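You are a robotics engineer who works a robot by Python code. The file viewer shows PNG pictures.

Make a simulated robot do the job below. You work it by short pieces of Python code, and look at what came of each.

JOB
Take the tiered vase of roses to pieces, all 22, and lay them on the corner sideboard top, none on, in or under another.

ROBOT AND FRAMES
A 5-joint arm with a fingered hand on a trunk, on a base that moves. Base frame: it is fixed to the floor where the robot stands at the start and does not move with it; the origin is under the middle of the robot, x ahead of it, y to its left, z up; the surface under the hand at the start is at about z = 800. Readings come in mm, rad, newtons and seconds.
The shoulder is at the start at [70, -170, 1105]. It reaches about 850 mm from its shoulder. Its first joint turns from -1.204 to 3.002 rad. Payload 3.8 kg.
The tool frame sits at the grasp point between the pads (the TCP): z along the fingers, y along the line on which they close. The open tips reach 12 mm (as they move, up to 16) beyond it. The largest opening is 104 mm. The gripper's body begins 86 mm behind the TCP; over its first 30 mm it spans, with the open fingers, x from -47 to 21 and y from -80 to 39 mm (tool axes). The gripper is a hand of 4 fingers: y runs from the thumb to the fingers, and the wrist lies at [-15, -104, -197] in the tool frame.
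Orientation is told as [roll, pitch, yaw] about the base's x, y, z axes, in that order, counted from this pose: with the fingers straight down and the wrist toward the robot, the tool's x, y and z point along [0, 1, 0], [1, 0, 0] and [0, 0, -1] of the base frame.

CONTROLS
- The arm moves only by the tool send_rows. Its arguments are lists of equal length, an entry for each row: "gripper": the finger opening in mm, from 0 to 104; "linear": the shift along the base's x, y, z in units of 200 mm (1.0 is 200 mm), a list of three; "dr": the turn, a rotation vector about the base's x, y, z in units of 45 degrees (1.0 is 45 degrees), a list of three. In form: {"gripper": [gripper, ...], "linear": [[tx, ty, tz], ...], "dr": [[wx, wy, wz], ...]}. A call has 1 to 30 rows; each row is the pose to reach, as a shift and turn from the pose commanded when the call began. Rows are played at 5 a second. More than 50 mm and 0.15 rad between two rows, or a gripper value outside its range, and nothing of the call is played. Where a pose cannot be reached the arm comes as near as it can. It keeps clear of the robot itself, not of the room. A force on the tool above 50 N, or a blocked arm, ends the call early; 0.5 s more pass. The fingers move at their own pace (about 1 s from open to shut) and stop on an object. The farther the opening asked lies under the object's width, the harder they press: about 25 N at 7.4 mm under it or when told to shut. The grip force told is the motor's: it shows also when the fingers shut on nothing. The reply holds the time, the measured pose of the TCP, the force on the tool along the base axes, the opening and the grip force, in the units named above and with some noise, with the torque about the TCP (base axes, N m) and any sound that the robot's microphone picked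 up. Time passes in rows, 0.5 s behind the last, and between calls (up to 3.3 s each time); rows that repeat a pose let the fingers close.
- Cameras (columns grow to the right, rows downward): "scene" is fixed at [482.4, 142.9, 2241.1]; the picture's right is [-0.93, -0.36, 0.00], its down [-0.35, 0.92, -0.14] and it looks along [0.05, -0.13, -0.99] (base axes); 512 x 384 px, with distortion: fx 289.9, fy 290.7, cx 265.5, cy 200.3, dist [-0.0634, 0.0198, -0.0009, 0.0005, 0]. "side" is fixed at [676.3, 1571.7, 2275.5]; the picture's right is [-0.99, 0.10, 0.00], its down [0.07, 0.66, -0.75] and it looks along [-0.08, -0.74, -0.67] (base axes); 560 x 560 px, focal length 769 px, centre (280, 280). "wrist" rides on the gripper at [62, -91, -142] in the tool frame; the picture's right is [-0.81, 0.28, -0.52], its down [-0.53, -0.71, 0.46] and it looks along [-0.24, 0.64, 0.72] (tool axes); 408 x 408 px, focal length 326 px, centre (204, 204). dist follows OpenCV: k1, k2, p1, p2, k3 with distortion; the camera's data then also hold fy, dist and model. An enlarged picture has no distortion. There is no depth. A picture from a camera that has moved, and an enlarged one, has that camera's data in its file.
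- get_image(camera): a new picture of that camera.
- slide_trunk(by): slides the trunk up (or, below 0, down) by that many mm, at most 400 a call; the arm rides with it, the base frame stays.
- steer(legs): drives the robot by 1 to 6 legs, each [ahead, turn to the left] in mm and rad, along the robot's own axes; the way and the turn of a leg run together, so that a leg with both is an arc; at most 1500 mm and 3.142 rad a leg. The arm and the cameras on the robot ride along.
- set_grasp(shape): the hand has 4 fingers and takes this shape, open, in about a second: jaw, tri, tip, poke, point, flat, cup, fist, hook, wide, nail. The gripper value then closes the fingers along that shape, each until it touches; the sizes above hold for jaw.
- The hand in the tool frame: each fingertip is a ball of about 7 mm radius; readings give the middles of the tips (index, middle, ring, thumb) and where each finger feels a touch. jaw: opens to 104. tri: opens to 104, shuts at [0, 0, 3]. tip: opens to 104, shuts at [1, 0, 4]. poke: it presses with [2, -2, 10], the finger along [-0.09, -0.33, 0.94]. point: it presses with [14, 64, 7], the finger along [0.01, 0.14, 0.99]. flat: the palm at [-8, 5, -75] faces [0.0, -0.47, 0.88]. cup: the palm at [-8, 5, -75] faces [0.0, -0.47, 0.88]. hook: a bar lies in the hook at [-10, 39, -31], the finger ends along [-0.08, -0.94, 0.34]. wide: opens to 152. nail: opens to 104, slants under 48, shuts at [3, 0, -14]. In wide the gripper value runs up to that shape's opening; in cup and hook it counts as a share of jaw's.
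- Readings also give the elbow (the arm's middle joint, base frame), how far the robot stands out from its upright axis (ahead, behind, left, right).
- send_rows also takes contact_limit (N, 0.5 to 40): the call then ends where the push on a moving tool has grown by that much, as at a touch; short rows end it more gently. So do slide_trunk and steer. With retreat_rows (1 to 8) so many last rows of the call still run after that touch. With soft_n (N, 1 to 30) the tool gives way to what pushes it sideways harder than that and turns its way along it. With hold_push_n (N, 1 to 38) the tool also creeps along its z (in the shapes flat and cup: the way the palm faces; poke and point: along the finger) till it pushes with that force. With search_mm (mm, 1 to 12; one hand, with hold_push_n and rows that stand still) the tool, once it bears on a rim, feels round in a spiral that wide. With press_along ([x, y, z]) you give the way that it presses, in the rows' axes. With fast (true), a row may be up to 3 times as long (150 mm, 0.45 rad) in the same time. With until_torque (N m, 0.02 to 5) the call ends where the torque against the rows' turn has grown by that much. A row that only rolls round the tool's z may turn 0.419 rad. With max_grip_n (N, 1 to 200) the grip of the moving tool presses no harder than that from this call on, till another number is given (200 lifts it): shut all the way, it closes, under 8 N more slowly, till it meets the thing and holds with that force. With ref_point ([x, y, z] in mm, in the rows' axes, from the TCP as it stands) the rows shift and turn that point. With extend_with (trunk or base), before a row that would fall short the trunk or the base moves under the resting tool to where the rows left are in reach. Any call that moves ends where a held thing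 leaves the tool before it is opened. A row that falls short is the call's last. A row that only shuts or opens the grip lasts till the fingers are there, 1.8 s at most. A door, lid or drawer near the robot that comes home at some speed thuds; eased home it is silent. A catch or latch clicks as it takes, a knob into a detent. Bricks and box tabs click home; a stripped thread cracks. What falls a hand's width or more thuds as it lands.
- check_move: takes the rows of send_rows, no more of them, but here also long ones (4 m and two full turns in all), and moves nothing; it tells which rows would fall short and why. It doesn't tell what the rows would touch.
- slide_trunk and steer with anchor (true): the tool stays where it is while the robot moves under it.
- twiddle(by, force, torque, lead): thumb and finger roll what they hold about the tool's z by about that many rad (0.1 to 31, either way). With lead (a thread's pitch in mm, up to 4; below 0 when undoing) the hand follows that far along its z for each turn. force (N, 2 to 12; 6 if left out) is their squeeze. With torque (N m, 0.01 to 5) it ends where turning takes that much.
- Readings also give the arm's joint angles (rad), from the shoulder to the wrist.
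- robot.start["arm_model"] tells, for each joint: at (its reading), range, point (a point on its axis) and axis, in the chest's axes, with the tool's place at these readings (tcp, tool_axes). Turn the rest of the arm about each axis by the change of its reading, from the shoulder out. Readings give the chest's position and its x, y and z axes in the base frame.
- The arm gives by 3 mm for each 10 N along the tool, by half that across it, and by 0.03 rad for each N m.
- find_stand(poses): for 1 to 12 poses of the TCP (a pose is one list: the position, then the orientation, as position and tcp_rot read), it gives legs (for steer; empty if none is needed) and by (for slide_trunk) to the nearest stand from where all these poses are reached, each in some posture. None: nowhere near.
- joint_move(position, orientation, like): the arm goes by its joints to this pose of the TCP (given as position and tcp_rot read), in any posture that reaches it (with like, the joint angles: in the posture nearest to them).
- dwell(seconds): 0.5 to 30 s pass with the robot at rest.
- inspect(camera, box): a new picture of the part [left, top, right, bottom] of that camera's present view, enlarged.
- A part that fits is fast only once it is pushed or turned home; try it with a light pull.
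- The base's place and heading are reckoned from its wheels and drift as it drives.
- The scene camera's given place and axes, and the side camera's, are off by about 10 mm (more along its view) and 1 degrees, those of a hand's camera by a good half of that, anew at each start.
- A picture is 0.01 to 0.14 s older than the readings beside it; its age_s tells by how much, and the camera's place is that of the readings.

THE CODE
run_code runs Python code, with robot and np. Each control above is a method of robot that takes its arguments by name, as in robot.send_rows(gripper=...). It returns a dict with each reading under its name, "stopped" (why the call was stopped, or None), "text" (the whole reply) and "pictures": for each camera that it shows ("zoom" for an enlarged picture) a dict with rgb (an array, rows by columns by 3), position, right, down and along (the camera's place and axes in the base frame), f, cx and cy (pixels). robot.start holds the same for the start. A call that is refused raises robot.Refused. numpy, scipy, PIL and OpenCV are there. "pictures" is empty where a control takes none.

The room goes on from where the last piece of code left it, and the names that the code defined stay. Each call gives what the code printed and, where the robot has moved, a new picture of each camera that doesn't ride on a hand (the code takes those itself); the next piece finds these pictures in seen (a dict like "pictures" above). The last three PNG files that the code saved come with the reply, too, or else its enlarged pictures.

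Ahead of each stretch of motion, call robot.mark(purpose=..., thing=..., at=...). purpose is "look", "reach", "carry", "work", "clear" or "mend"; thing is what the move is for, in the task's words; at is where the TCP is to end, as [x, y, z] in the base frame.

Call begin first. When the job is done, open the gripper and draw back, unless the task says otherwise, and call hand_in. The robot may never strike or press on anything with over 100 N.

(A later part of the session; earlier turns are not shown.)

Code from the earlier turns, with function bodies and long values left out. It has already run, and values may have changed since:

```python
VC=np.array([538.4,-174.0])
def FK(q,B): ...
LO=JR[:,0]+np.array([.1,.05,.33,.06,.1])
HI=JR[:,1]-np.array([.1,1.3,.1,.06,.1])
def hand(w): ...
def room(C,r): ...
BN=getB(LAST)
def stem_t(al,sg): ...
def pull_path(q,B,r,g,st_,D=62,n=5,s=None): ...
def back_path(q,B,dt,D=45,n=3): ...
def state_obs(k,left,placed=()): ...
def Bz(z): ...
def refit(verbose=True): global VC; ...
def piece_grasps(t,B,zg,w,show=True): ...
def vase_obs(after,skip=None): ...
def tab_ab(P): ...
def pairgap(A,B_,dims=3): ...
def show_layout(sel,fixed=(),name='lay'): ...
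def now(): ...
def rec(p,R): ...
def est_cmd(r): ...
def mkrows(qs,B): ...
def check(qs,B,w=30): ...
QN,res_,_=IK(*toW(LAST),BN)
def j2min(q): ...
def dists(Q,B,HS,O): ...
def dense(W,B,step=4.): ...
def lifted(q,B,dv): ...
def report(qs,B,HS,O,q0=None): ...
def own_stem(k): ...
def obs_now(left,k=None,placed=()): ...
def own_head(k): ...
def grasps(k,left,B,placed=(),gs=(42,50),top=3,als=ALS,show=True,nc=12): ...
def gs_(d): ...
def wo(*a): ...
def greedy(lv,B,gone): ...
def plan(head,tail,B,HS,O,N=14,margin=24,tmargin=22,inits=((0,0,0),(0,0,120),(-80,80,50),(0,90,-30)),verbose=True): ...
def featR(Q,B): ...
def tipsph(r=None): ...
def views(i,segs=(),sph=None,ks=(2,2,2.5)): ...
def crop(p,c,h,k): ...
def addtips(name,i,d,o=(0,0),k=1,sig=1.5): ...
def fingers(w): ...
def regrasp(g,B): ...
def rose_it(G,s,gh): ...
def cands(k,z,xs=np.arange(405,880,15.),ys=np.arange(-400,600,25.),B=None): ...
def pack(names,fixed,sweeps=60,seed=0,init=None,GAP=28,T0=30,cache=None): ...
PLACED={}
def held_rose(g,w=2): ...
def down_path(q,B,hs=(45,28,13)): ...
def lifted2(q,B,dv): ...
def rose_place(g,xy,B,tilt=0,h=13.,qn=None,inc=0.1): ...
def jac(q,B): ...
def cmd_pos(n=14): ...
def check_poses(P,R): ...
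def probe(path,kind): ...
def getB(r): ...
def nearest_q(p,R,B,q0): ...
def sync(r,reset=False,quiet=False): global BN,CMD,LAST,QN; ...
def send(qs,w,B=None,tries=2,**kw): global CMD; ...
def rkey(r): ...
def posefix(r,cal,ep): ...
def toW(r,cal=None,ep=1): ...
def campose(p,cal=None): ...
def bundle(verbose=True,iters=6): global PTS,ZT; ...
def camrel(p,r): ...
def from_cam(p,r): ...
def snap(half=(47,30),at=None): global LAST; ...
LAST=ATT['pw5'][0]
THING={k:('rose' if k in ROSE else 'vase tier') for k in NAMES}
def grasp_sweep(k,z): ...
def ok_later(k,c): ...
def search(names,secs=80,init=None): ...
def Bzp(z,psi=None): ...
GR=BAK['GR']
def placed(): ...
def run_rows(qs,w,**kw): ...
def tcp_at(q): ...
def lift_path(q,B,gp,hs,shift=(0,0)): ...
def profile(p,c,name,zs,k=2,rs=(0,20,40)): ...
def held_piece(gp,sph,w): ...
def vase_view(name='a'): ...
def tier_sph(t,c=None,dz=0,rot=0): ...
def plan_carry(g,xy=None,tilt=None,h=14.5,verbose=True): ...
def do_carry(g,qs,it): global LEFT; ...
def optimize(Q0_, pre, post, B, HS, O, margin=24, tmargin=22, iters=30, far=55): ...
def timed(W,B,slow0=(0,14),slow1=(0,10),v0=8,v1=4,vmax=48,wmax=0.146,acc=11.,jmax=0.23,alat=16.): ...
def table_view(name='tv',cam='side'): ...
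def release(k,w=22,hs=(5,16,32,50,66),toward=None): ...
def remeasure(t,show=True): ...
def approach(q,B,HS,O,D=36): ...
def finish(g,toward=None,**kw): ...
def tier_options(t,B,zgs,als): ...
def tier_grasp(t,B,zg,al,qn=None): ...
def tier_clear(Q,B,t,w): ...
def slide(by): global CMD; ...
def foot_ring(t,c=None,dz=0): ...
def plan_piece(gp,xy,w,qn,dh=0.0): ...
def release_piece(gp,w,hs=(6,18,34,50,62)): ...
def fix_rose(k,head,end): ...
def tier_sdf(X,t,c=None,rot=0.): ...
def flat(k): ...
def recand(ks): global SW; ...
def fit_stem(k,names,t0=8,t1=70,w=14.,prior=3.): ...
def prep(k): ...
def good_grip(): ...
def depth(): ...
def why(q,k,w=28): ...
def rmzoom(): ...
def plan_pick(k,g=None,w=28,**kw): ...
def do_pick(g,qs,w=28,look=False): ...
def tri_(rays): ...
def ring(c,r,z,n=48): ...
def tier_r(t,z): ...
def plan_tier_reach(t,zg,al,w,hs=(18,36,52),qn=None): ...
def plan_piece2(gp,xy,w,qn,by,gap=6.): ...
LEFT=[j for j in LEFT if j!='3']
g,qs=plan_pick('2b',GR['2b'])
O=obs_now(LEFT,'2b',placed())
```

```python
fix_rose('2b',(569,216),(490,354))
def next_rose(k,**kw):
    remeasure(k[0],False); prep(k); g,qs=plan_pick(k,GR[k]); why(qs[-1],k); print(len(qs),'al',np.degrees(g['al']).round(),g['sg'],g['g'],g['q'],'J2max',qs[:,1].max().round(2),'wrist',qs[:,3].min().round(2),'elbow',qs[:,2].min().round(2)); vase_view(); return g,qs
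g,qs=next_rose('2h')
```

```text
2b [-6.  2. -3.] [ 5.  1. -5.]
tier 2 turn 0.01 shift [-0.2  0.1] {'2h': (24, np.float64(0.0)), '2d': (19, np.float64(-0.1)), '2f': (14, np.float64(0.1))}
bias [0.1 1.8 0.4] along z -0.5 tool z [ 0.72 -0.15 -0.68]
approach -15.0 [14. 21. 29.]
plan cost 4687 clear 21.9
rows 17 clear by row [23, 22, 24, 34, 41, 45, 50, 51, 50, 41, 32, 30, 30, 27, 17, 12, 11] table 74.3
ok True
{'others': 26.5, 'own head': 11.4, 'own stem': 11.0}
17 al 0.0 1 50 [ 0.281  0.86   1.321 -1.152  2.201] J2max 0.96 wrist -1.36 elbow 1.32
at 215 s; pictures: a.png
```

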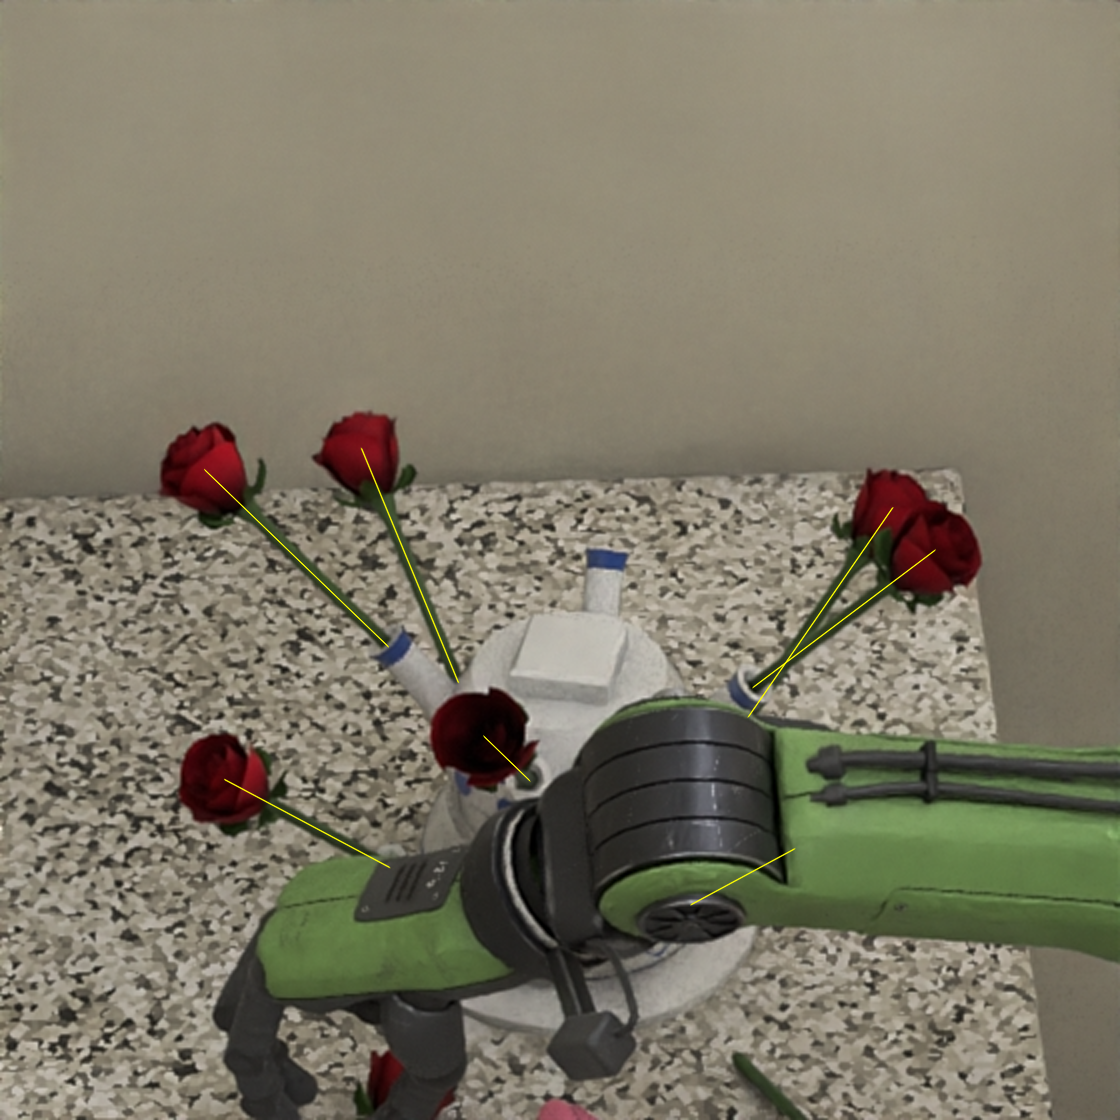

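```python
r=do_pick(g,qs)
```

```text
t 219.6 stop None err [-0.6 -0.9  0.7] [ 0.001  0.005 -0.003] chest z -0 F [-0.1, -0.6, -0.2] w 0.0 gf 7.5 {'mean force': [0.08, -0.21, 0.2], 'touch': [[9.1, 4.1, 3.7], [-8.6, 3.6, 4.5], None, [0.1, -2.2, 3.4]]}
depth 3.8666666666666667 [[8.4, 8.8, 4.8], [-8.5, 8.9, 4.2], [-24.8, -7.3, -59.1], [-0.1, -6.7, 2.8]]
at 220 s; pictures: scene, side
```

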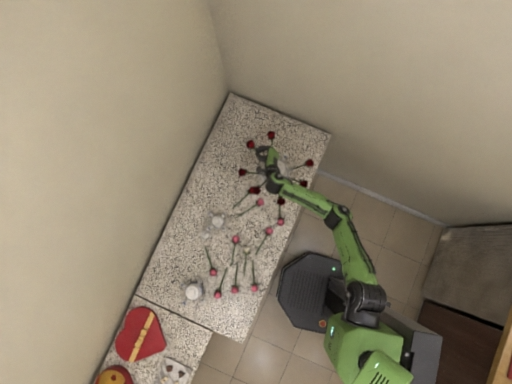

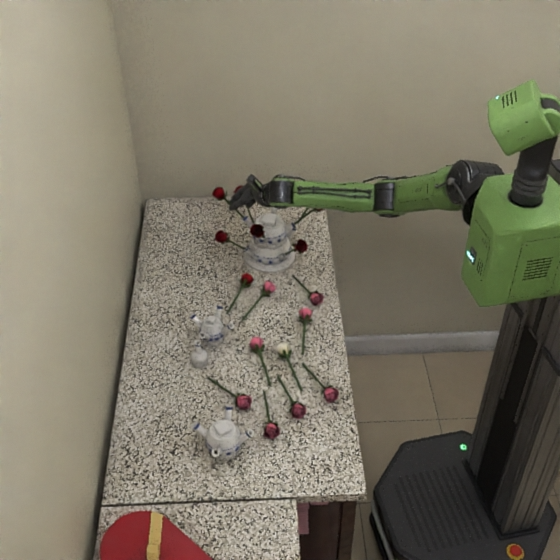

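```python
r=finish(g,toward=VC); table_view()
```

```text
plan cost 12062 clear 9.4
rows 24 clear by row [-12, -12, -3, 17, 40, 53, 46, 44, 46, 57, 77, 105, 107, 80, 66, 55, 35, 30, 32, 30, 27, 27, 27, 28] table 0.1
pull err 0.9 dz 1.1 low 2.9 at [789. 340.] az 95 gap 27 open hand 2.9 44.7 J2max 0.86
t 224.9 stop None err [ 0.4 -0.7  1.2] [ 0.001  0.001 -0.003] chest z -0 F [-0.1, 0.9, 0.3] w 0.0 gf 7.8 {'touch': [[8.7, 2.9, 4.0], [-7.9, 3.5, 4.0], None, [0.4, -1.5, 3.7]]}
release [-0.4 -0.4] [47. 53. 58. 59. 57.] [ 7. 10. 23. 41. 60.]
t 227.4 stop None err [-1.9  0.2  2.1] [-0.004 -0.005  0.003] chest z -0 F [0.6, -0.2, 0.4] w 21.2 gf 0.1 {}
at 227 s; pictures: scene, side, tv.png
```

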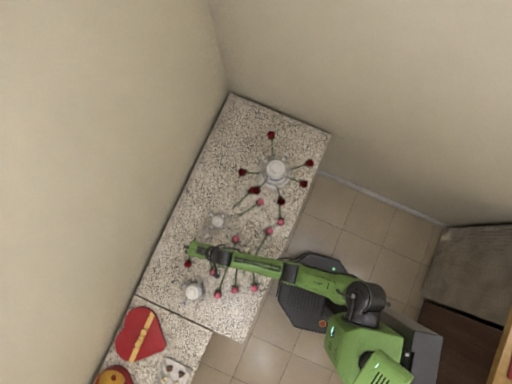

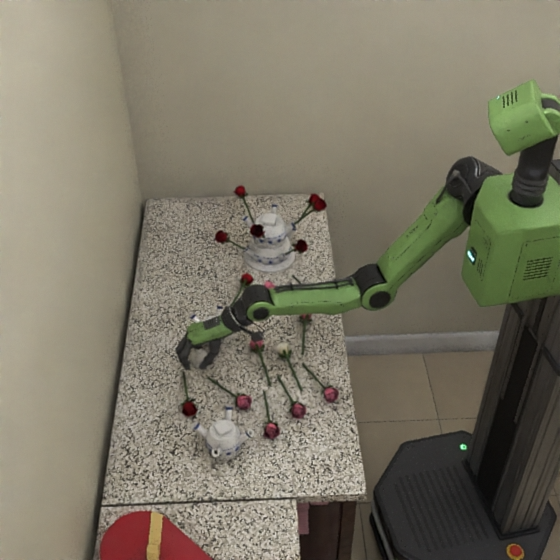

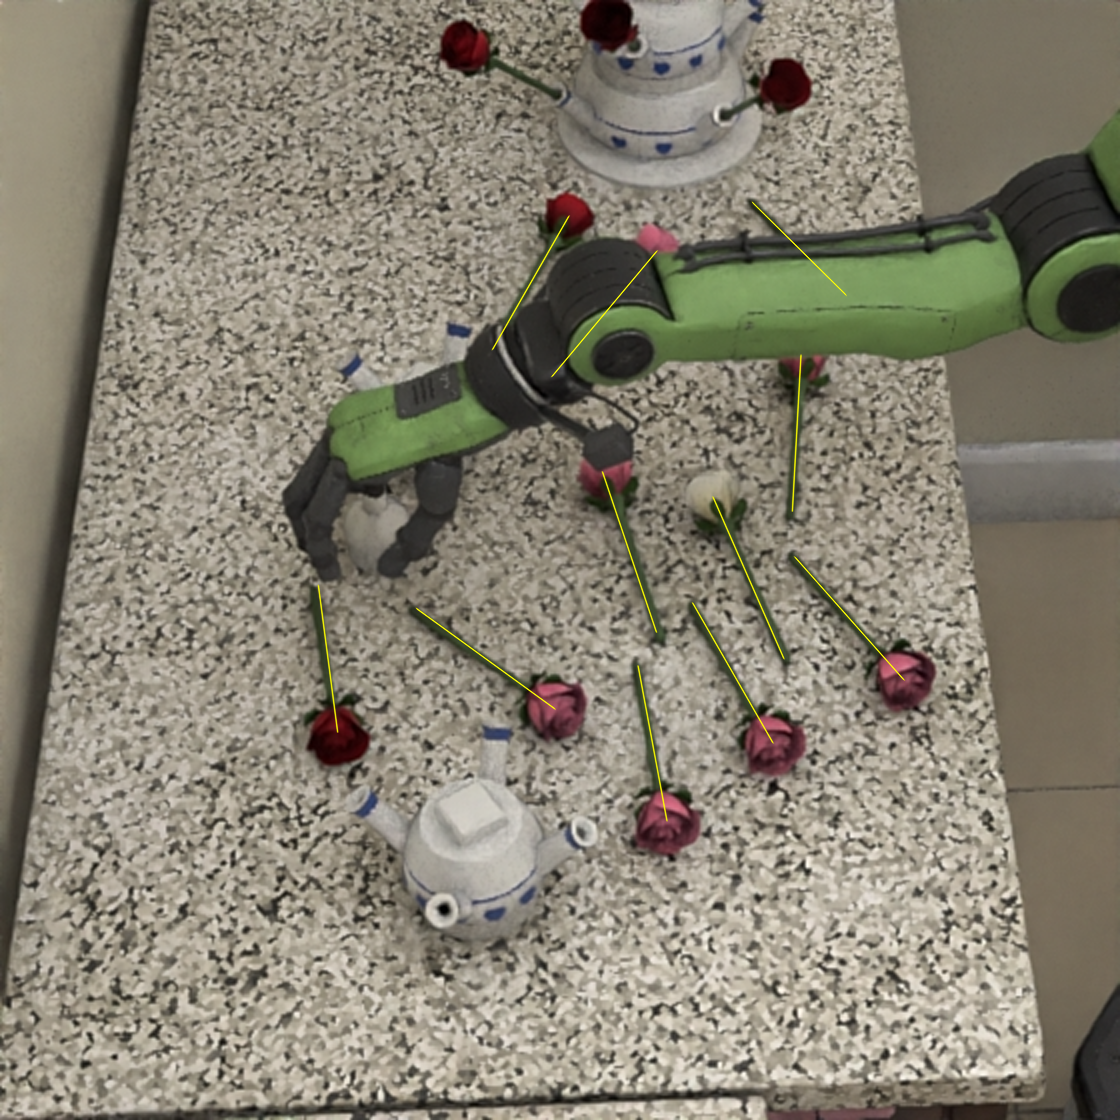

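```python
def plan_pick(k,g=None,w=28,infl=18,**kw):
    g=grasps(k,LEFT,BN,placed(),top=3,**kw)[0] if g is None else regrasp(g,BN)
    O=np.r_[obs_now(LEFT,k,placed()),own_head(k),own_stem(k)]; HS=hand(w)
    O2=np.concatenate([O]+[v+[0,0,0,infl] for j,v in PLACED.items() if j in '2345'])
    A=approach(g['q'],BN,HS,O,D=36)
    W=plan([QN],A,BN,HS,O2,N=16); qs=timed(W,BN,v0=16,slow1=(22,13),v1=4); report(qs,BN,HS,O,QN)
    d,t_,w_=dists(dense(np.r_[[QN],qs[:-4]],BN,6.)[0],BN,HS,O); g['ok']=min(d.min(),w_.min(),t_.min())>11 and len(qs)<29
    g['B']=BN.copy(); g['q0']=QN.copy(); print('ok',g['ok']); return g,qs
g,qs=next_rose('2d'); print(FK(qs,BN)[0].round().tolist())
```

```text
tier 2 turn -0.0 shift [-0. -0.] {'2d': (19, np.float64(-0.1)), '2f': (14, np.float64(0.2))}
bias [1.1 1.4 0.5] along z 1.2 tool z [0.86 0.03 0.51]
approach 15.0 [14. 20. 27.]
plan cost 17977 clear 27.1
rows 24 clear by row [54, 51, 47, 51, 53, 50, 53, 53, 60, 67, 58, 53, 52, 51, 49, 54, 52, 56, 54, 44, 28, 18, 13, 6] table 35.5
ok True
{'others': 33.6, 'own head': 6.5, 'own stem': 10.7}
24 al 10.0 -1 50 [-0.166  0.902  0.518  1.782 -1.141] J2max 0.9 wrist -0.74 elbow 0.45
[[755.0, 310.0, 886.0], [734.0, 298.0, 889.0], [704.0, 283.0, 893.0], [670.0, 265.0, 898.0], [635.0, 248.0, 903.0], [601.0, 232.0, 908.0], [569.0, 217.0, 911.0], [540.0, 204.0, 912.0], [514.0, 192.0, 912.0], [492.0, 180.0, 911.0], [471.0, 164.0, 908.0], [452.0, 146.0, 906.0], [434.0, 122.0, 905.0], [417.0, 92.0, 903.0], [403.0, 55.0, 901.0], [393.0, 13.0, 900.0], [387.0, -30.0, 902.0], [386.0, -71.0, 906.0], [389.0, -104.0, 914.0], [396.0, -128.0, 925.0], [407.0, -140.0, 938.0], [418.0, -139.0, 950.0], [427.0, -138.0, 959.0], [433.0, -137.0, 965.0]]
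at 227 s; pictures: a.png
```

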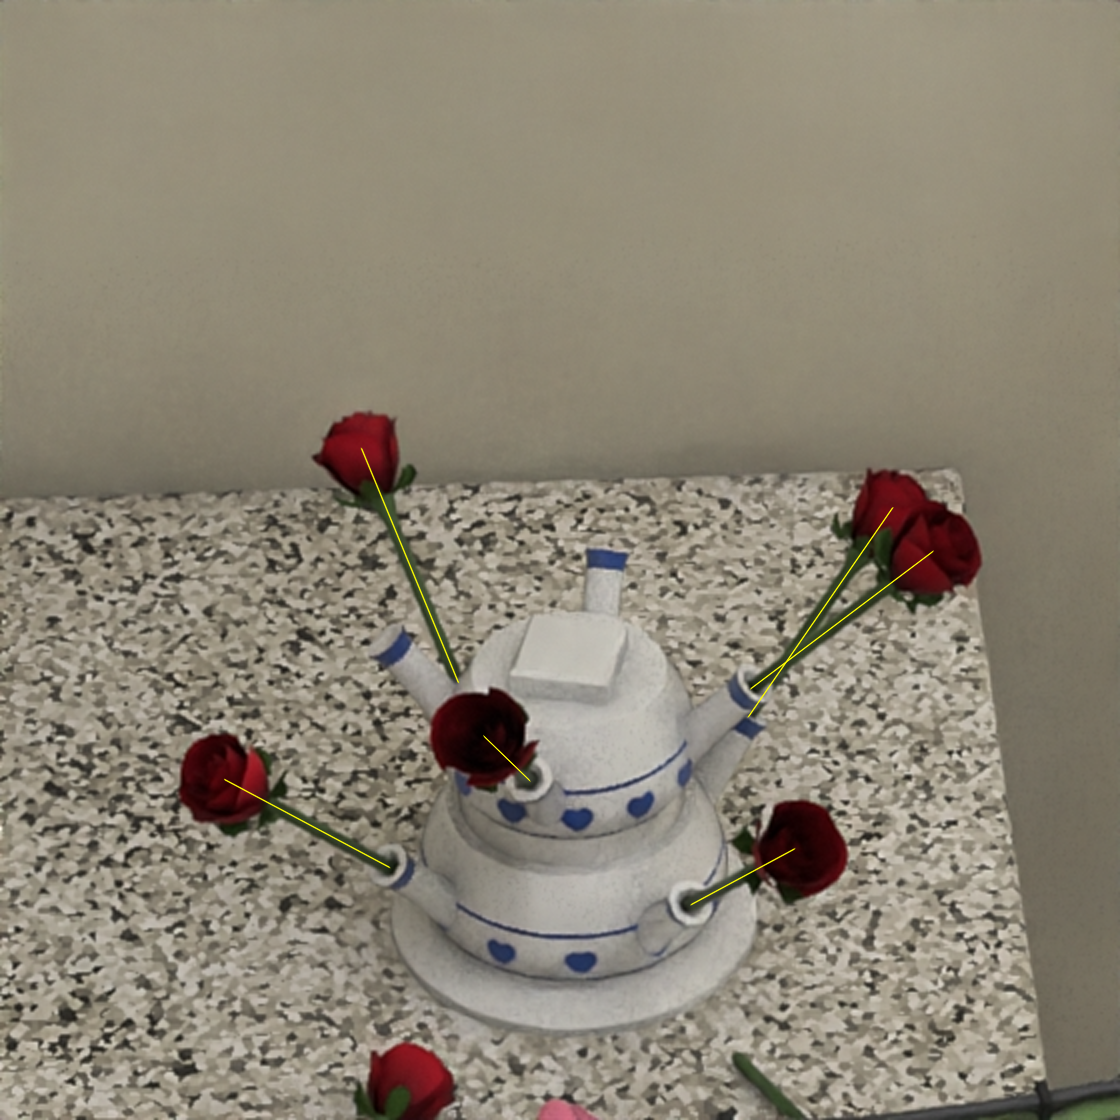

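```python
out=grasps('2d',LEFT,BN,placed(),top=10,nc=30); print(gs_(GR['2d'])); print(gs_(GR['2f']))
```

```text
1289 2d sc-1 al10- g42 own9 c26/39/27 err2.0 sw0.07 q[-0.13  0.87  0.48  1.78 -1.14]
1289 2d sc1 al10- g50 own6 c34/42/20 err1.7 sw0.07 q[-0.17  0.9   0.52  1.78 -1.14]
1289 2d sc3 al15- g42 own5 c27/39/23 err1.8 sw0.08 q[-0.24  0.94  0.61  1.69 -1.1 ]
1289 2d sc17 al35+ g50 own9 c23/37/13 err3.1 sw0.13 q[-0.35  1.17  0.72  1.42  1.55]
1289 2d sc19 al35+ g42 own14 c12/26/19 err2.6 sw0.12 q[-0.31  1.13  0.69  1.41  1.57]
1289 2d sc23 al30+ g50 own10 c7/21/13 err2.1 sw0.10 q[-0.24  1.08  0.61  1.5   1.65]
1289 2d sc34 al40+ g42 own13 c28/41/17 err17.4 sw0.16 q[-0.42  1.23  0.8   1.34  1.46]
1289 2d sc59 al40+ g50 own8 c35/49/11 err28.6 sw0.17 q[-0.47  1.28  0.83  1.35  1.43]
2d sc0 al10- g50 own7 c33/42/20 err1.7 sw0.07 q[-0.16  0.9   0.51  1.79 -1.14]
2f sc4 al-10+ g50 own11 c19/29/18 err0.8 sw0.12 q[-0.37  1.21  1.32  0.41  2.22]
at 227 s; pictures: none, as the robot has not moved
```

```python
g_=dict(GR['2d']); g_['g']=46; g,qs=plan_pick('2d',g_); why(qs[-1],'2d'); print(qs[:,2].min(),qs[:,3].max()); assert qs[:,2].min()>0.42
r=do_pick(g,qs)
```

```text
approach 15.0 [14. 21. 30.]
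plan cost 17990 clear 30.3
rows 24 clear by row [55, 53, 49, 54, 55, 51, 52, 52, 59, 67, 59, 54, 52, 51, 49, 52, 49, 51, 54, 44, 32, 20, 12, 8] table 30.5
ok True
{'others': 30.2, 'own head': 7.8, 'own stem': 10.2}
0.42894200560524715 1.8142112447349046
t 234.1 stop None err [-0.1 -1.3  0.8] [ 0.006  0.002 -0.001] chest z -0 F [0.3, -0.8, -0.2] w 2.0 gf 8.0 {'mean force': [0.78, -0.28, 0.32], 'touch': [[8.5, 1.8, 3.7], [-8.4, 2.8, 2.3], None, [-0.5, -3.1, 2.6]]}
depth 2.8666666666666667 [[8.4, 7.1, 4.0], [-8.7, 8.0, 3.9], [-24.6, -6.1, -62.2], [0.1, -9.3, 2.3]]
at 234 s; pictures: scene, side
```

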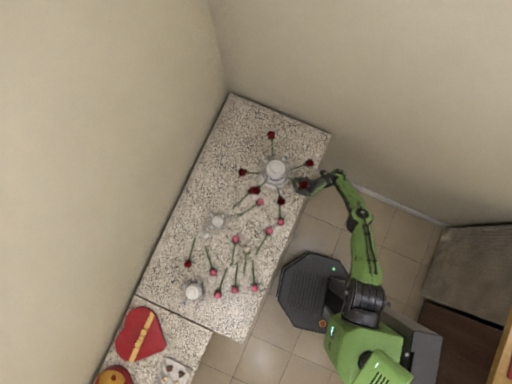

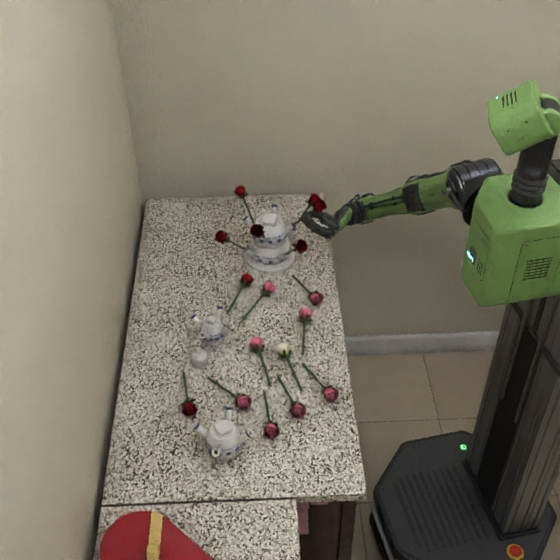

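```python
r=finish(g,toward=VC); table_view()
```

```text
plan cost 21496 clear 9.6
rows 35 clear by row [-12, -12, -12, -3, 8, 19, 40, 39, 39, 45, 46, 47, 48, 48, 51, 50, 50, 53, 56, 58, 55, 51, 50, 51, 53, 56, 59, 56, 54, 51, 48, 38, 30, 27, 26] table -0.5
pull err 1.7 dz 0.1 low 5.9 at [537.  80.] az 232 gap 26 open hand 5.9 25.7 J2max 1.08
Traceback (most recent call last):
  File "code123", line 1, in <module>
    r=finish(g,toward=VC); table_view()
  File "code69", line 16, in finish
    d,t_,w_=dists(dense(qs[n0:],BN,6.)[0],BN,held_rose(g),O); assert min(d.min(),w_.min())>11 and len(qs)<=30,(d.min(),w_.min(),len(qs))
                                                                     ^^^^^^^^^^^^^^^^^^^^^^^^^^^^^^^^^^^^^^^^
AssertionError: (np.float64(26.103302345799904), np.float64(143.57578031130254), 35)
at 234 s; pictures: none, as the robot has not moved
```

```python
qs,it=plan_carry(g); print(np.c_[FK(qs,BN)[0].round(),qs.round(2)])
```

```text
plan cost 21496 clear 9.6
rows 35 clear by row [-12, -12, -12, -3, 8, 19, 40, 39, 39, 45, 46, 47, 48, 48, 51, 50, 50, 53, 56, 58, 55, 51, 50, 51, 53, 56, 59, 56, 54, 51, 48, 38, 30, 27, 26] table -0.5
pull err 1.7 dz 0.1 low 5.9 at [537.  80.] az 232 gap 26 open hand 5.9 25.7 J2max 1.08
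[[ 430.   -137.    968.     -0.17    0.91    0.51    1.81   -1.14]
 [ 422.   -136.    977.     -0.2     0.93    0.54    1.83   -1.15]
 [ 415.   -134.    984.     -0.24    0.97    0.57    1.84   -1.15]
 [ 408.   -133.    992.     -0.3     1.01    0.62    1.84   -1.17]
 [ 400.   -126.    996.     -0.36    1.04    0.68    1.84   -1.16]
 [ 392.   -111.    992.     -0.43    1.06    0.75    1.83   -1.11]
 [ 386.    -89.    985.     -0.5     1.08    0.85    1.81   -1.03]
 [ 381.    -65.    976.     -0.55    1.08    0.95    1.76   -0.94]
 [ 381.    -38.    969.     -0.59    1.07    1.05    1.71   -0.83]
 [ 385.    -11.    962.     -0.61    1.06    1.15    1.63   -0.71]
 [ 392.     15.    955.     -0.61    1.04    1.25    1.53   -0.58]
 [ 403.     40.    948.     -0.61    1.02    1.34    1.42   -0.45]
 [ 416.     62.    942.     -0.6     1.      1.42    1.3    -0.32]
 [ 431.     79.    936.     -0.58    0.97    1.49    1.16   -0.19]
 [ 446.     94.    931.     -0.57    0.94    1.56    1.02   -0.07]
 [ 462.    105.    925.     -0.55    0.92    1.62    0.86    0.04]
 [ 476.    114.    920.     -0.53    0.89    1.68    0.7     0.14]
 [ 490.    120.    915.     -0.51    0.87    1.73    0.54    0.24]
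 [ 502.    123.    911.     -0.49    0.84    1.79    0.37    0.32]
 [ 513.    125.    907.     -0.46    0.82    1.84    0.2     0.4 ]
 [ 521.    124.    905.     -0.44    0.79    1.9     0.02    0.48]
 [ 528.    122.    903.     -0.41    0.76    1.94   -0.15    0.54]
 [ 533.    119.    901.     -0.37    0.73    1.98   -0.33    0.6 ]
 [ 537.    115.    899.     -0.33    0.69    2.02   -0.51    0.65]
 [ 540.    110.    897.     -0.29    0.66    2.04   -0.68    0.69]
 [ 541.    104.    895.     -0.23    0.62    2.05   -0.84    0.73]
 [ 541.     99.    893.     -0.18    0.59    2.05   -1.      0.77]
 [ 541.     93.    889.     -0.12    0.55    2.04   -1.16    0.81]
 [ 540.     88.    885.     -0.06    0.53    2.01   -1.29    0.85]
 [ 539.     83.    878.     -0.01    0.5     1.98   -1.39    0.89]
 [ 539.     81.    870.      0.02    0.49    1.94   -1.44    0.92]
 [ 537.     79.    854.      0.02    0.47    1.89   -1.43    0.93]
 [ 538.     79.    835.      0.01    0.46    1.84   -1.36    0.93]
 [ 538.     79.    824.      0.01    0.45    1.81   -1.33    0.93]
 [ 538.     79.    817.      0.      0.45    1.78   -1.3     0.92]]
at 234 s; pictures: none, as the robot has not moved
```

```python
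def finish2(g,qs,it,n1,toward=None):
    global LEFT
    k=g['k']; a=timed(np.r_[[g['q']],qs[:n1]],BN,v0=6,slow0=(30,17),v1=8); b=timed(qs[n1-1:],BN,v0=14,slow1=(14,10),v1=3,wmax=0.148); print(len(a),len(b)); assert len(b)<=30 and good_grip()
    robot.mark(purpose='carry',thing=THING[k],at=tcp_at(b[-1]))
    r=run_rows(a,0); assert not r['stopped'] and good_grip()
    r=run_rows(b,0); LEFT=[j for j in LEFT if j!=k]; PLACED[k]=it
    assert not r['stopped'] and good_grip() and abs(r['force'][2])<6
    return release(k,toward=toward)
r=finish2(g,qs,it,8,toward=VC); table_view()
```

```text
9 28
t 236.7 stop None err [-1.1 -0.3  0.7] [-0.004 -0.002 -0.006] chest z -0 F [0.0, -1.1, 0.7] w 2.2 gf 8.4 {'touch': [[8.7, 1.8, 3.2], [-8.3, 2.8, 1.5], None, [-0.3, -3.0, 3.1]]}
t 242.6 stop None err [ 1.1 -1.2 -0.5] [-0.001  0.005  0.002] chest z -0 F [0.0, -0.3, -0.3] w 2.2 gf 8.2 {'touch': [[8.0, 1.4, 4.3], [-9.7, 3.3, 1.7], None, [-0.6, -3.3, 2.1]]}
release [-0.  -0.6] [27. 30. 36. 43. 35.] [ 8. 13. 20. 30. 38.]
t 245.1 stop None err [ 0.9 -1.   1.4] [-0.002 -0.006  0.   ] chest z -0 F [1.0, -0.4, 0.0] w 20.9 gf 0.1 {}
at 245 s; pictures: scene, side, tv.png
```

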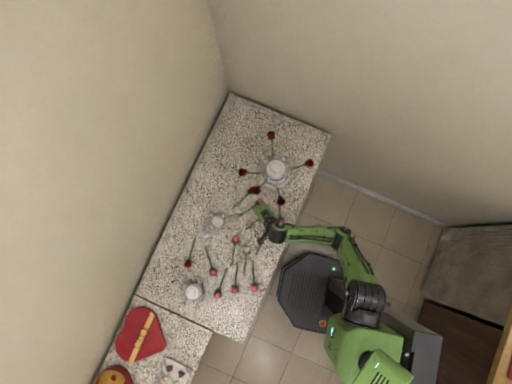

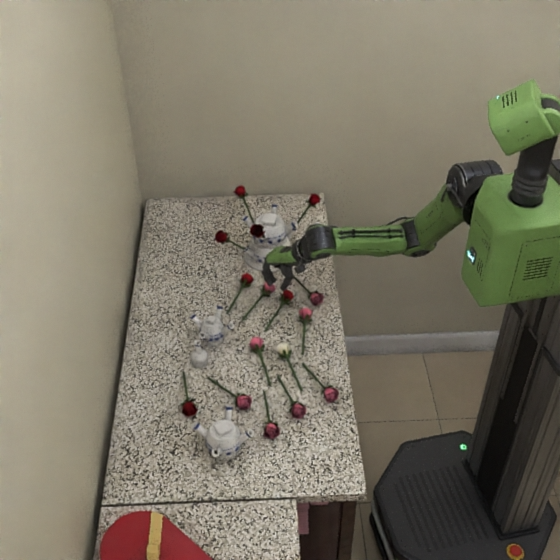

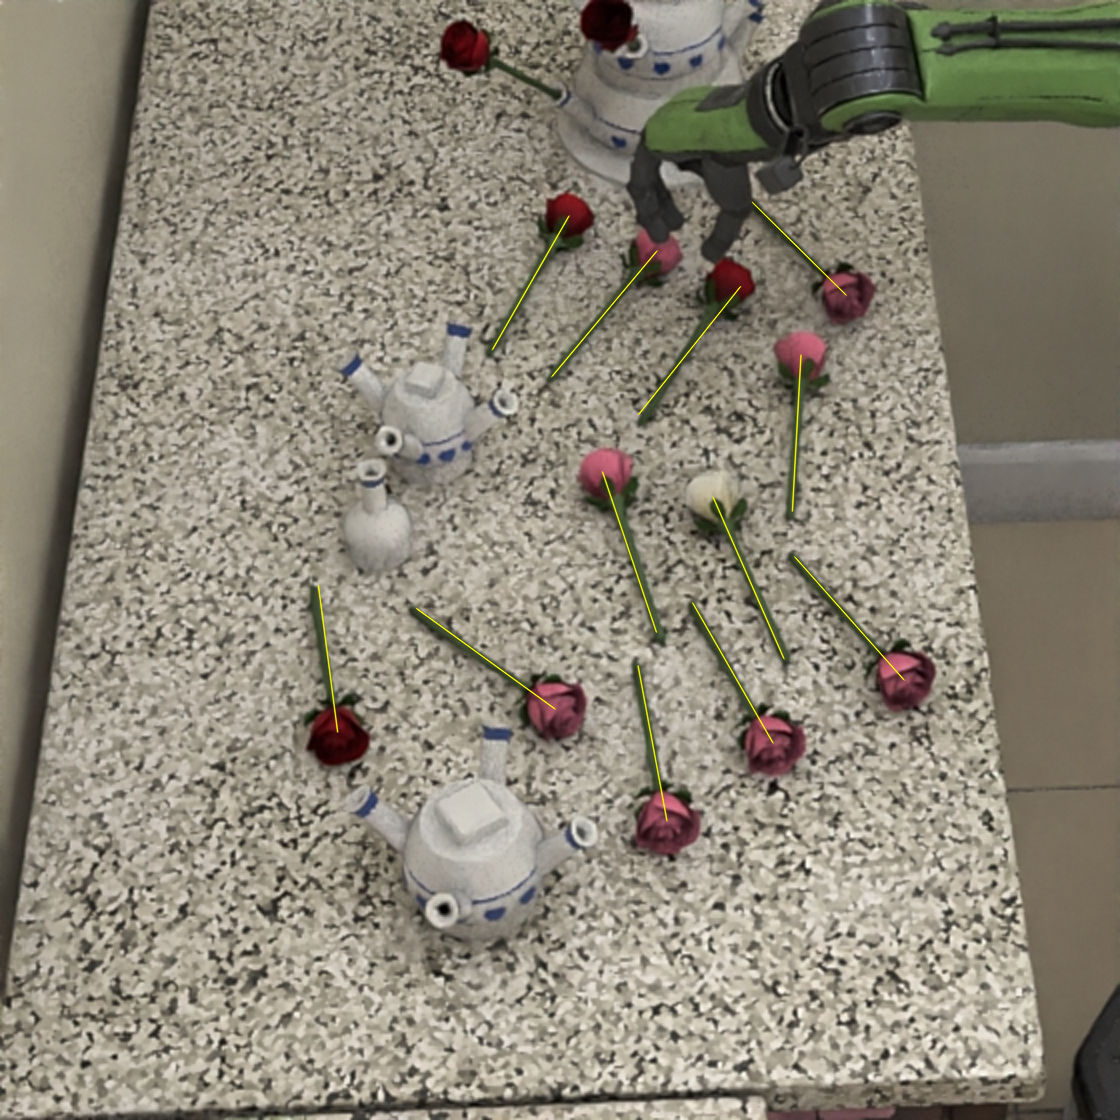

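```python
fix_rose('2d',(731,282),(642,421)); fix_rose('2h',(338,736),(314,590))
out=grasps('2f',LEFT,BN,placed(),top=6,nc=30)
g,qs=next_rose('2f'); print(np.c_[FK(qs,BN)[0].round(),qs.round(2)])
```

```text
2d [ 6. -8. -2.] [-2.  2. -4.]
2h [ 0.  0. -3.] [ 3. -1. -5.]
1289 2f sc4 al-10+ g50 own11 c19/29/18 err0.8 sw0.12 q[-0.37  1.21  1.32  0.42  2.23]
1289 2f sc7 al-10+ g42 own18 c15/23/21 err1.0 sw0.11 q[-0.36  1.19  1.29  0.43  2.21]
1289 2f sc9 al-15+ g50 own11 c15/25/20 err0.9 sw0.11 q[-0.31  1.14  1.25  0.51  2.22]
1289 2f sc12 al35+ g50 own9 c34/48/15 err1.7 sw0.12 q[-0.32  1.19  1.92 -0.94  1.77]
1289 2f sc13 al45+ g42 own12 c28/41/15 err1.4 sw0.12 q[-0.16  1.02  1.91 -1.15  1.44]
1289 2f sc14 al35+ g42 own14 c27/40/12 err1.7 sw0.12 q[-0.34  1.2   1.9  -0.91  1.78]
tier 2 turn 0.07 shift [ 0.  -0.4] {'2f': (13, np.float64(0.1))}
bias [ 0.7 -0.1 -0.1] along z 0.4 tool z [ 0.5   0.7  -0.52]
approach 0.0 [13. 19. 27.]
plan cost 8824 clear 24.6
rows 22 clear by row [29, 25, 24, 31, 35, 40, 48, 50, 53, 54, 53, 50, 45, 39, 34, 30, 30, 31, 21, 15, 12, 11] table 75.5
ok True
{'others': 18.7, 'own head': 11.4, 'own stem': 11.5}
22 al -10.0 1 50 [-0.365  1.207  1.316  0.416  2.224] J2max 1.28 wrist -1.46 elbow 1.16
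[[ 544.     51.    899.      0.02    0.58    1.97   -1.46    0.99]
 [ 555.     58.    923.      0.01    0.6     2.03   -1.42    1.03]
 [ 568.     64.    955.      0.      0.64    2.08   -1.35    1.08]
 [ 585.     68.    989.     -0.      0.7     2.12   -1.25    1.16]
 [ 602.     64.   1019.     -0.01    0.78    2.11   -1.12    1.26]
 [ 619.     53.   1043.     -0.03    0.88    2.07   -0.97    1.39]
 [ 636.     34.   1062.     -0.05    0.99    1.99   -0.78    1.55]
 [ 650.      8.   1074.     -0.08    1.1     1.87   -0.56    1.73]
 [ 657.    -17.   1079.     -0.11    1.18    1.75   -0.36    1.87]
 [ 658.    -38.   1079.     -0.13    1.23    1.64   -0.19    1.97]
 [ 655.    -56.   1077.     -0.15    1.25    1.55   -0.04    2.04]
 [ 649.    -71.   1072.     -0.16    1.27    1.46    0.1     2.1 ]
 [ 639.    -85.   1065.     -0.18    1.28    1.37    0.23    2.14]
 [ 624.    -96.   1054.     -0.21    1.28    1.3     0.36    2.18]
 [ 605.   -104.   1039.     -0.24    1.28    1.22    0.49    2.22]
 [ 584.   -107.   1022.     -0.29    1.28    1.18    0.59    2.25]
 [ 565.   -105.   1004.     -0.34    1.28    1.16    0.65    2.28]
 [ 553.   -100.    990.     -0.38    1.28    1.17    0.65    2.29]
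 [ 556.    -90.    982.     -0.39    1.27    1.22    0.58    2.28]
 [ 561.    -83.    976.     -0.38    1.25    1.26    0.52    2.26]
 [ 566.    -76.    971.     -0.37    1.23    1.29    0.46    2.24]
 [ 570.    -72.    968.     -0.37    1.21    1.32    0.42    2.22]]
at 245 s; pictures: a.png
```

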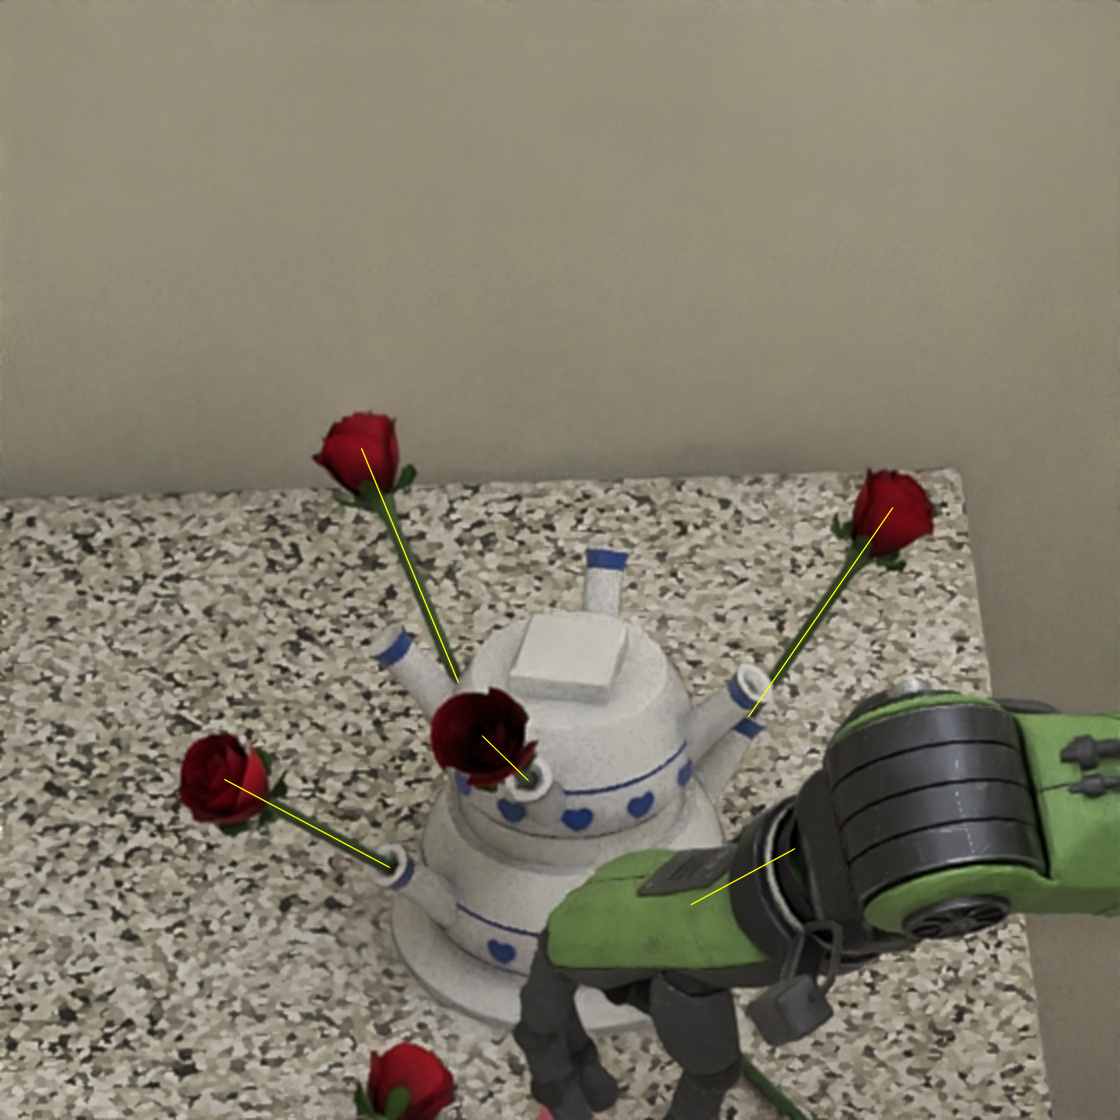

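```python
r=do_pick(g,qs)
```

```text
t 251.6 stop None err [ 0.2 -0.3 -0.9] [-0.003  0.003 -0.003] chest z 2 F [-0.6, 0.4, -0.5] w 1.5 gf 8.2 {'mean force': [-0.3, 0.34, -0.22], 'touch': [[8.6, 2.4, 2.8], [-8.1, 2.1, 2.1], None, [1.1, -3.2, 0.6]]}
depth 1.8333333333333333 [[8.9, 6.8, 4.8], [-7.9, 6.9, 3.5], [-25.0, -6.1, -61.3], [-0.1, -7.4, 1.5]]
at 252 s; pictures: scene, side
```

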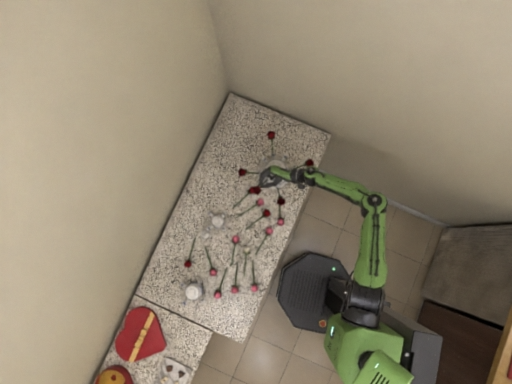

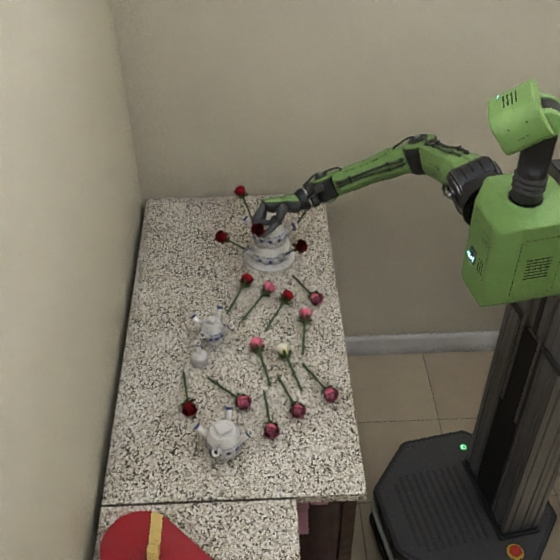

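```python
qs,it=plan_carry(g); print(np.c_[FK(qs,BN)[0].round(),qs.round(2)]); print(it[[0,-1]].round())
```

```text
plan cost 3679 clear 8.9
rows 18 clear by row [-12, -13, -4, 13, 30, 49, 44, 43, 44, 53, 64, 53, 50, 49, 44, 37, 32, 29] table -2.1
pull err 0.7 dz -1.0 low 3.3 at [429. 200.] az 75 gap 27 open hand 3.3 24.1 J2max 1.33
[[ 572.    -65.    976.     -0.37    1.23    1.34    0.42    2.24]
 [ 575.    -54.    988.     -0.39    1.27    1.38    0.4     2.29]
 [ 578.    -43.   1001.     -0.41    1.33    1.42    0.38    2.34]
 [ 581.    -22.   1002.     -0.41    1.33    1.5     0.3     2.32]
 [ 580.      3.    996.     -0.42    1.32    1.61    0.17    2.26]
 [ 576.     26.    989.     -0.43    1.3     1.71    0.04    2.2 ]
 [ 569.     46.    981.     -0.44    1.28    1.81   -0.09    2.12]
 [ 558.     68.    972.     -0.45    1.23    1.91   -0.24    2.02]
 [ 539.     95.    959.     -0.46    1.13    2.04   -0.42    1.85]
 [ 514.    121.    943.     -0.46    0.98    2.15   -0.59    1.63]
 [ 489.    144.    927.     -0.46    0.82    2.24   -0.73    1.4 ]
 [ 466.    164.    911.     -0.46    0.66    2.29   -0.85    1.18]
 [ 447.    182.    894.     -0.46    0.51    2.32   -0.94    0.98]
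 [ 434.    195.    875.     -0.46    0.4     2.31   -0.99    0.83]
 [ 429.    199.    853.     -0.46    0.35    2.26   -0.96    0.77]
 [ 429.    199.    834.     -0.46    0.33    2.2    -0.89    0.75]
 [ 429.    199.    823.     -0.46    0.32    2.16   -0.85    0.74]
 [ 429.    199.    816.     -0.46    0.31    2.13   -0.83    0.73]]
[[443. 253. 819.  21.]
 [410. 127. 806.   4.]]
at 252 s; pictures: none, as the robot has not moved
```

```python
print(HI,LO); r=finish(g,toward=VC,h=16,xy=np.array([431.,200.])); table_view()
```

```text
[2.867 1.3   2.413 1.947 2.902] [-1.052 -0.351  0.365 -1.947 -2.902]
plan cost 3659 clear 8.9
rows 18 clear by row [-12, -13, -4, 13, 30, 49, 44, 42, 44, 53, 64, 53, 50, 49, 43, 36, 31, 28] table -0.6
pull err 0.7 dz -1.0 low 4.8 at [431. 200.] az 75 gap 25 open hand 4.8 23.3 J2max 1.33
t 255.8 stop stopped in row 18: the held thing left the tool; the commanded pose is now the measured one err [0. 0. 0.] [0. 0. 0.] chest z 1 F [0.0, 0.4, 0.3] w 0.1 gf 5.8 {'touch': [None, [-16.2, 27.5, -53.2], [-24.1, 28.9, -58.0], None], 'stopped in row 18': 'the held thing left the tool; the commanded pose is now the measured one'}
Traceback (most recent call last):
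  File "code129", line 1, in <module>
    print(HI,LO); r=finish(g,toward=VC,h=16,xy=np.array([431.,200.])); table_view()
                    ~~~~~~^^^^^^^^^^^^^^^^^^^^^^^^^^^^^^^^^^^^^^^^^^^
  File "code69", line 18, in finish
    assert not r['stopped'] and good_grip() and abs(r['force'][2])<6
           ^^^^^^^^^^^^^^^^^^^^^^^^^^^^^^^^^^^^^^^^^^^^^^^^^^^^^^^^^
AssertionError
at 256 s; pictures: scene, side
```

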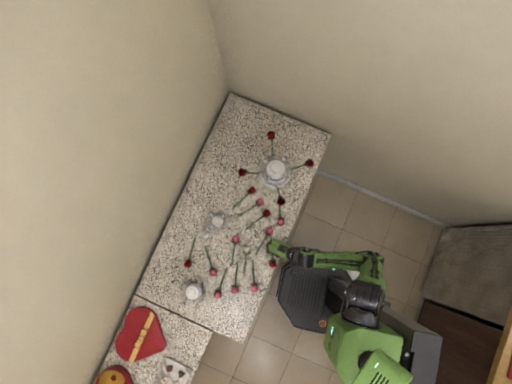

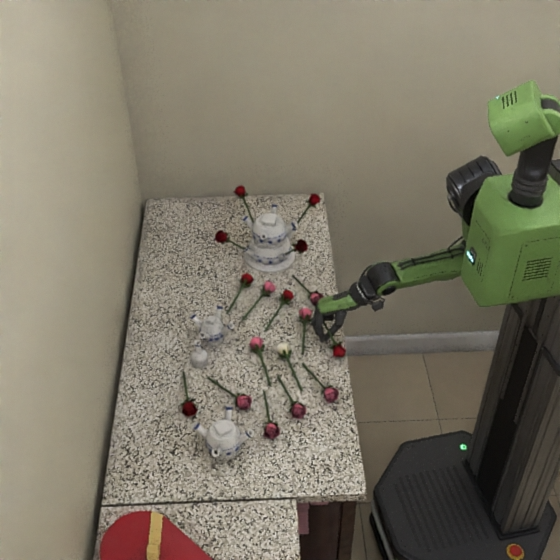

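```python
print(LAST['text']); i=snap(half=(47,32),at=[420,230,830]); views(i,[],ks=(2,2,2))
```

```text
time: 255.8
position: [441.2, 199.8, 821.5]
tcp_rot: [0.274, -0.173, -0.282]
force: [0.0, 0.4, 0.3]
torque: [-0.02, 0.01, -0.03]
gripper_width: 0.1
gripper_force: 5.8
shape: tri
fingertips: [[7.7, 3.0, 3.6], [-8.9, 1.9, 4.5], [-24.9, -3.6, -63.7], [0.1, -4.6, 0.8]]
touch: [-, [-16.2, 27.5, -53.2], [-24.1, 28.9, -58.0], -]
joint angles: [-0.456, 0.319, 0.0, 2.15, 0.0, -0.85, 0.742]
elbow: [15.0, 100.1, 987.9]
joints allow a turn about the tool's z of: [0.0, 0.0]
trunk travel left (down, up): [-742.0, 198.0]
robot x, y, heading: [31.8, 380.1, 0.118]
stands out: [421.0, 272.0, 309.0, 339.0]
chest position: [28.8, 378.3, 1288.7]
chest axes: [[0.9928, 0.1195, 0.0], [-0.1195, 0.9928, 0.0003], [0.0, -0.0003, 1.0]]
stopped in row 18: the held thing left the tool; the commanded pose is now the measured one
settled err [ 1.   0.7 -0. ] [-0.    -0.     0.002]
at 256 s; pictures: o_ps.png, o_pt.png, o_pw.png
```

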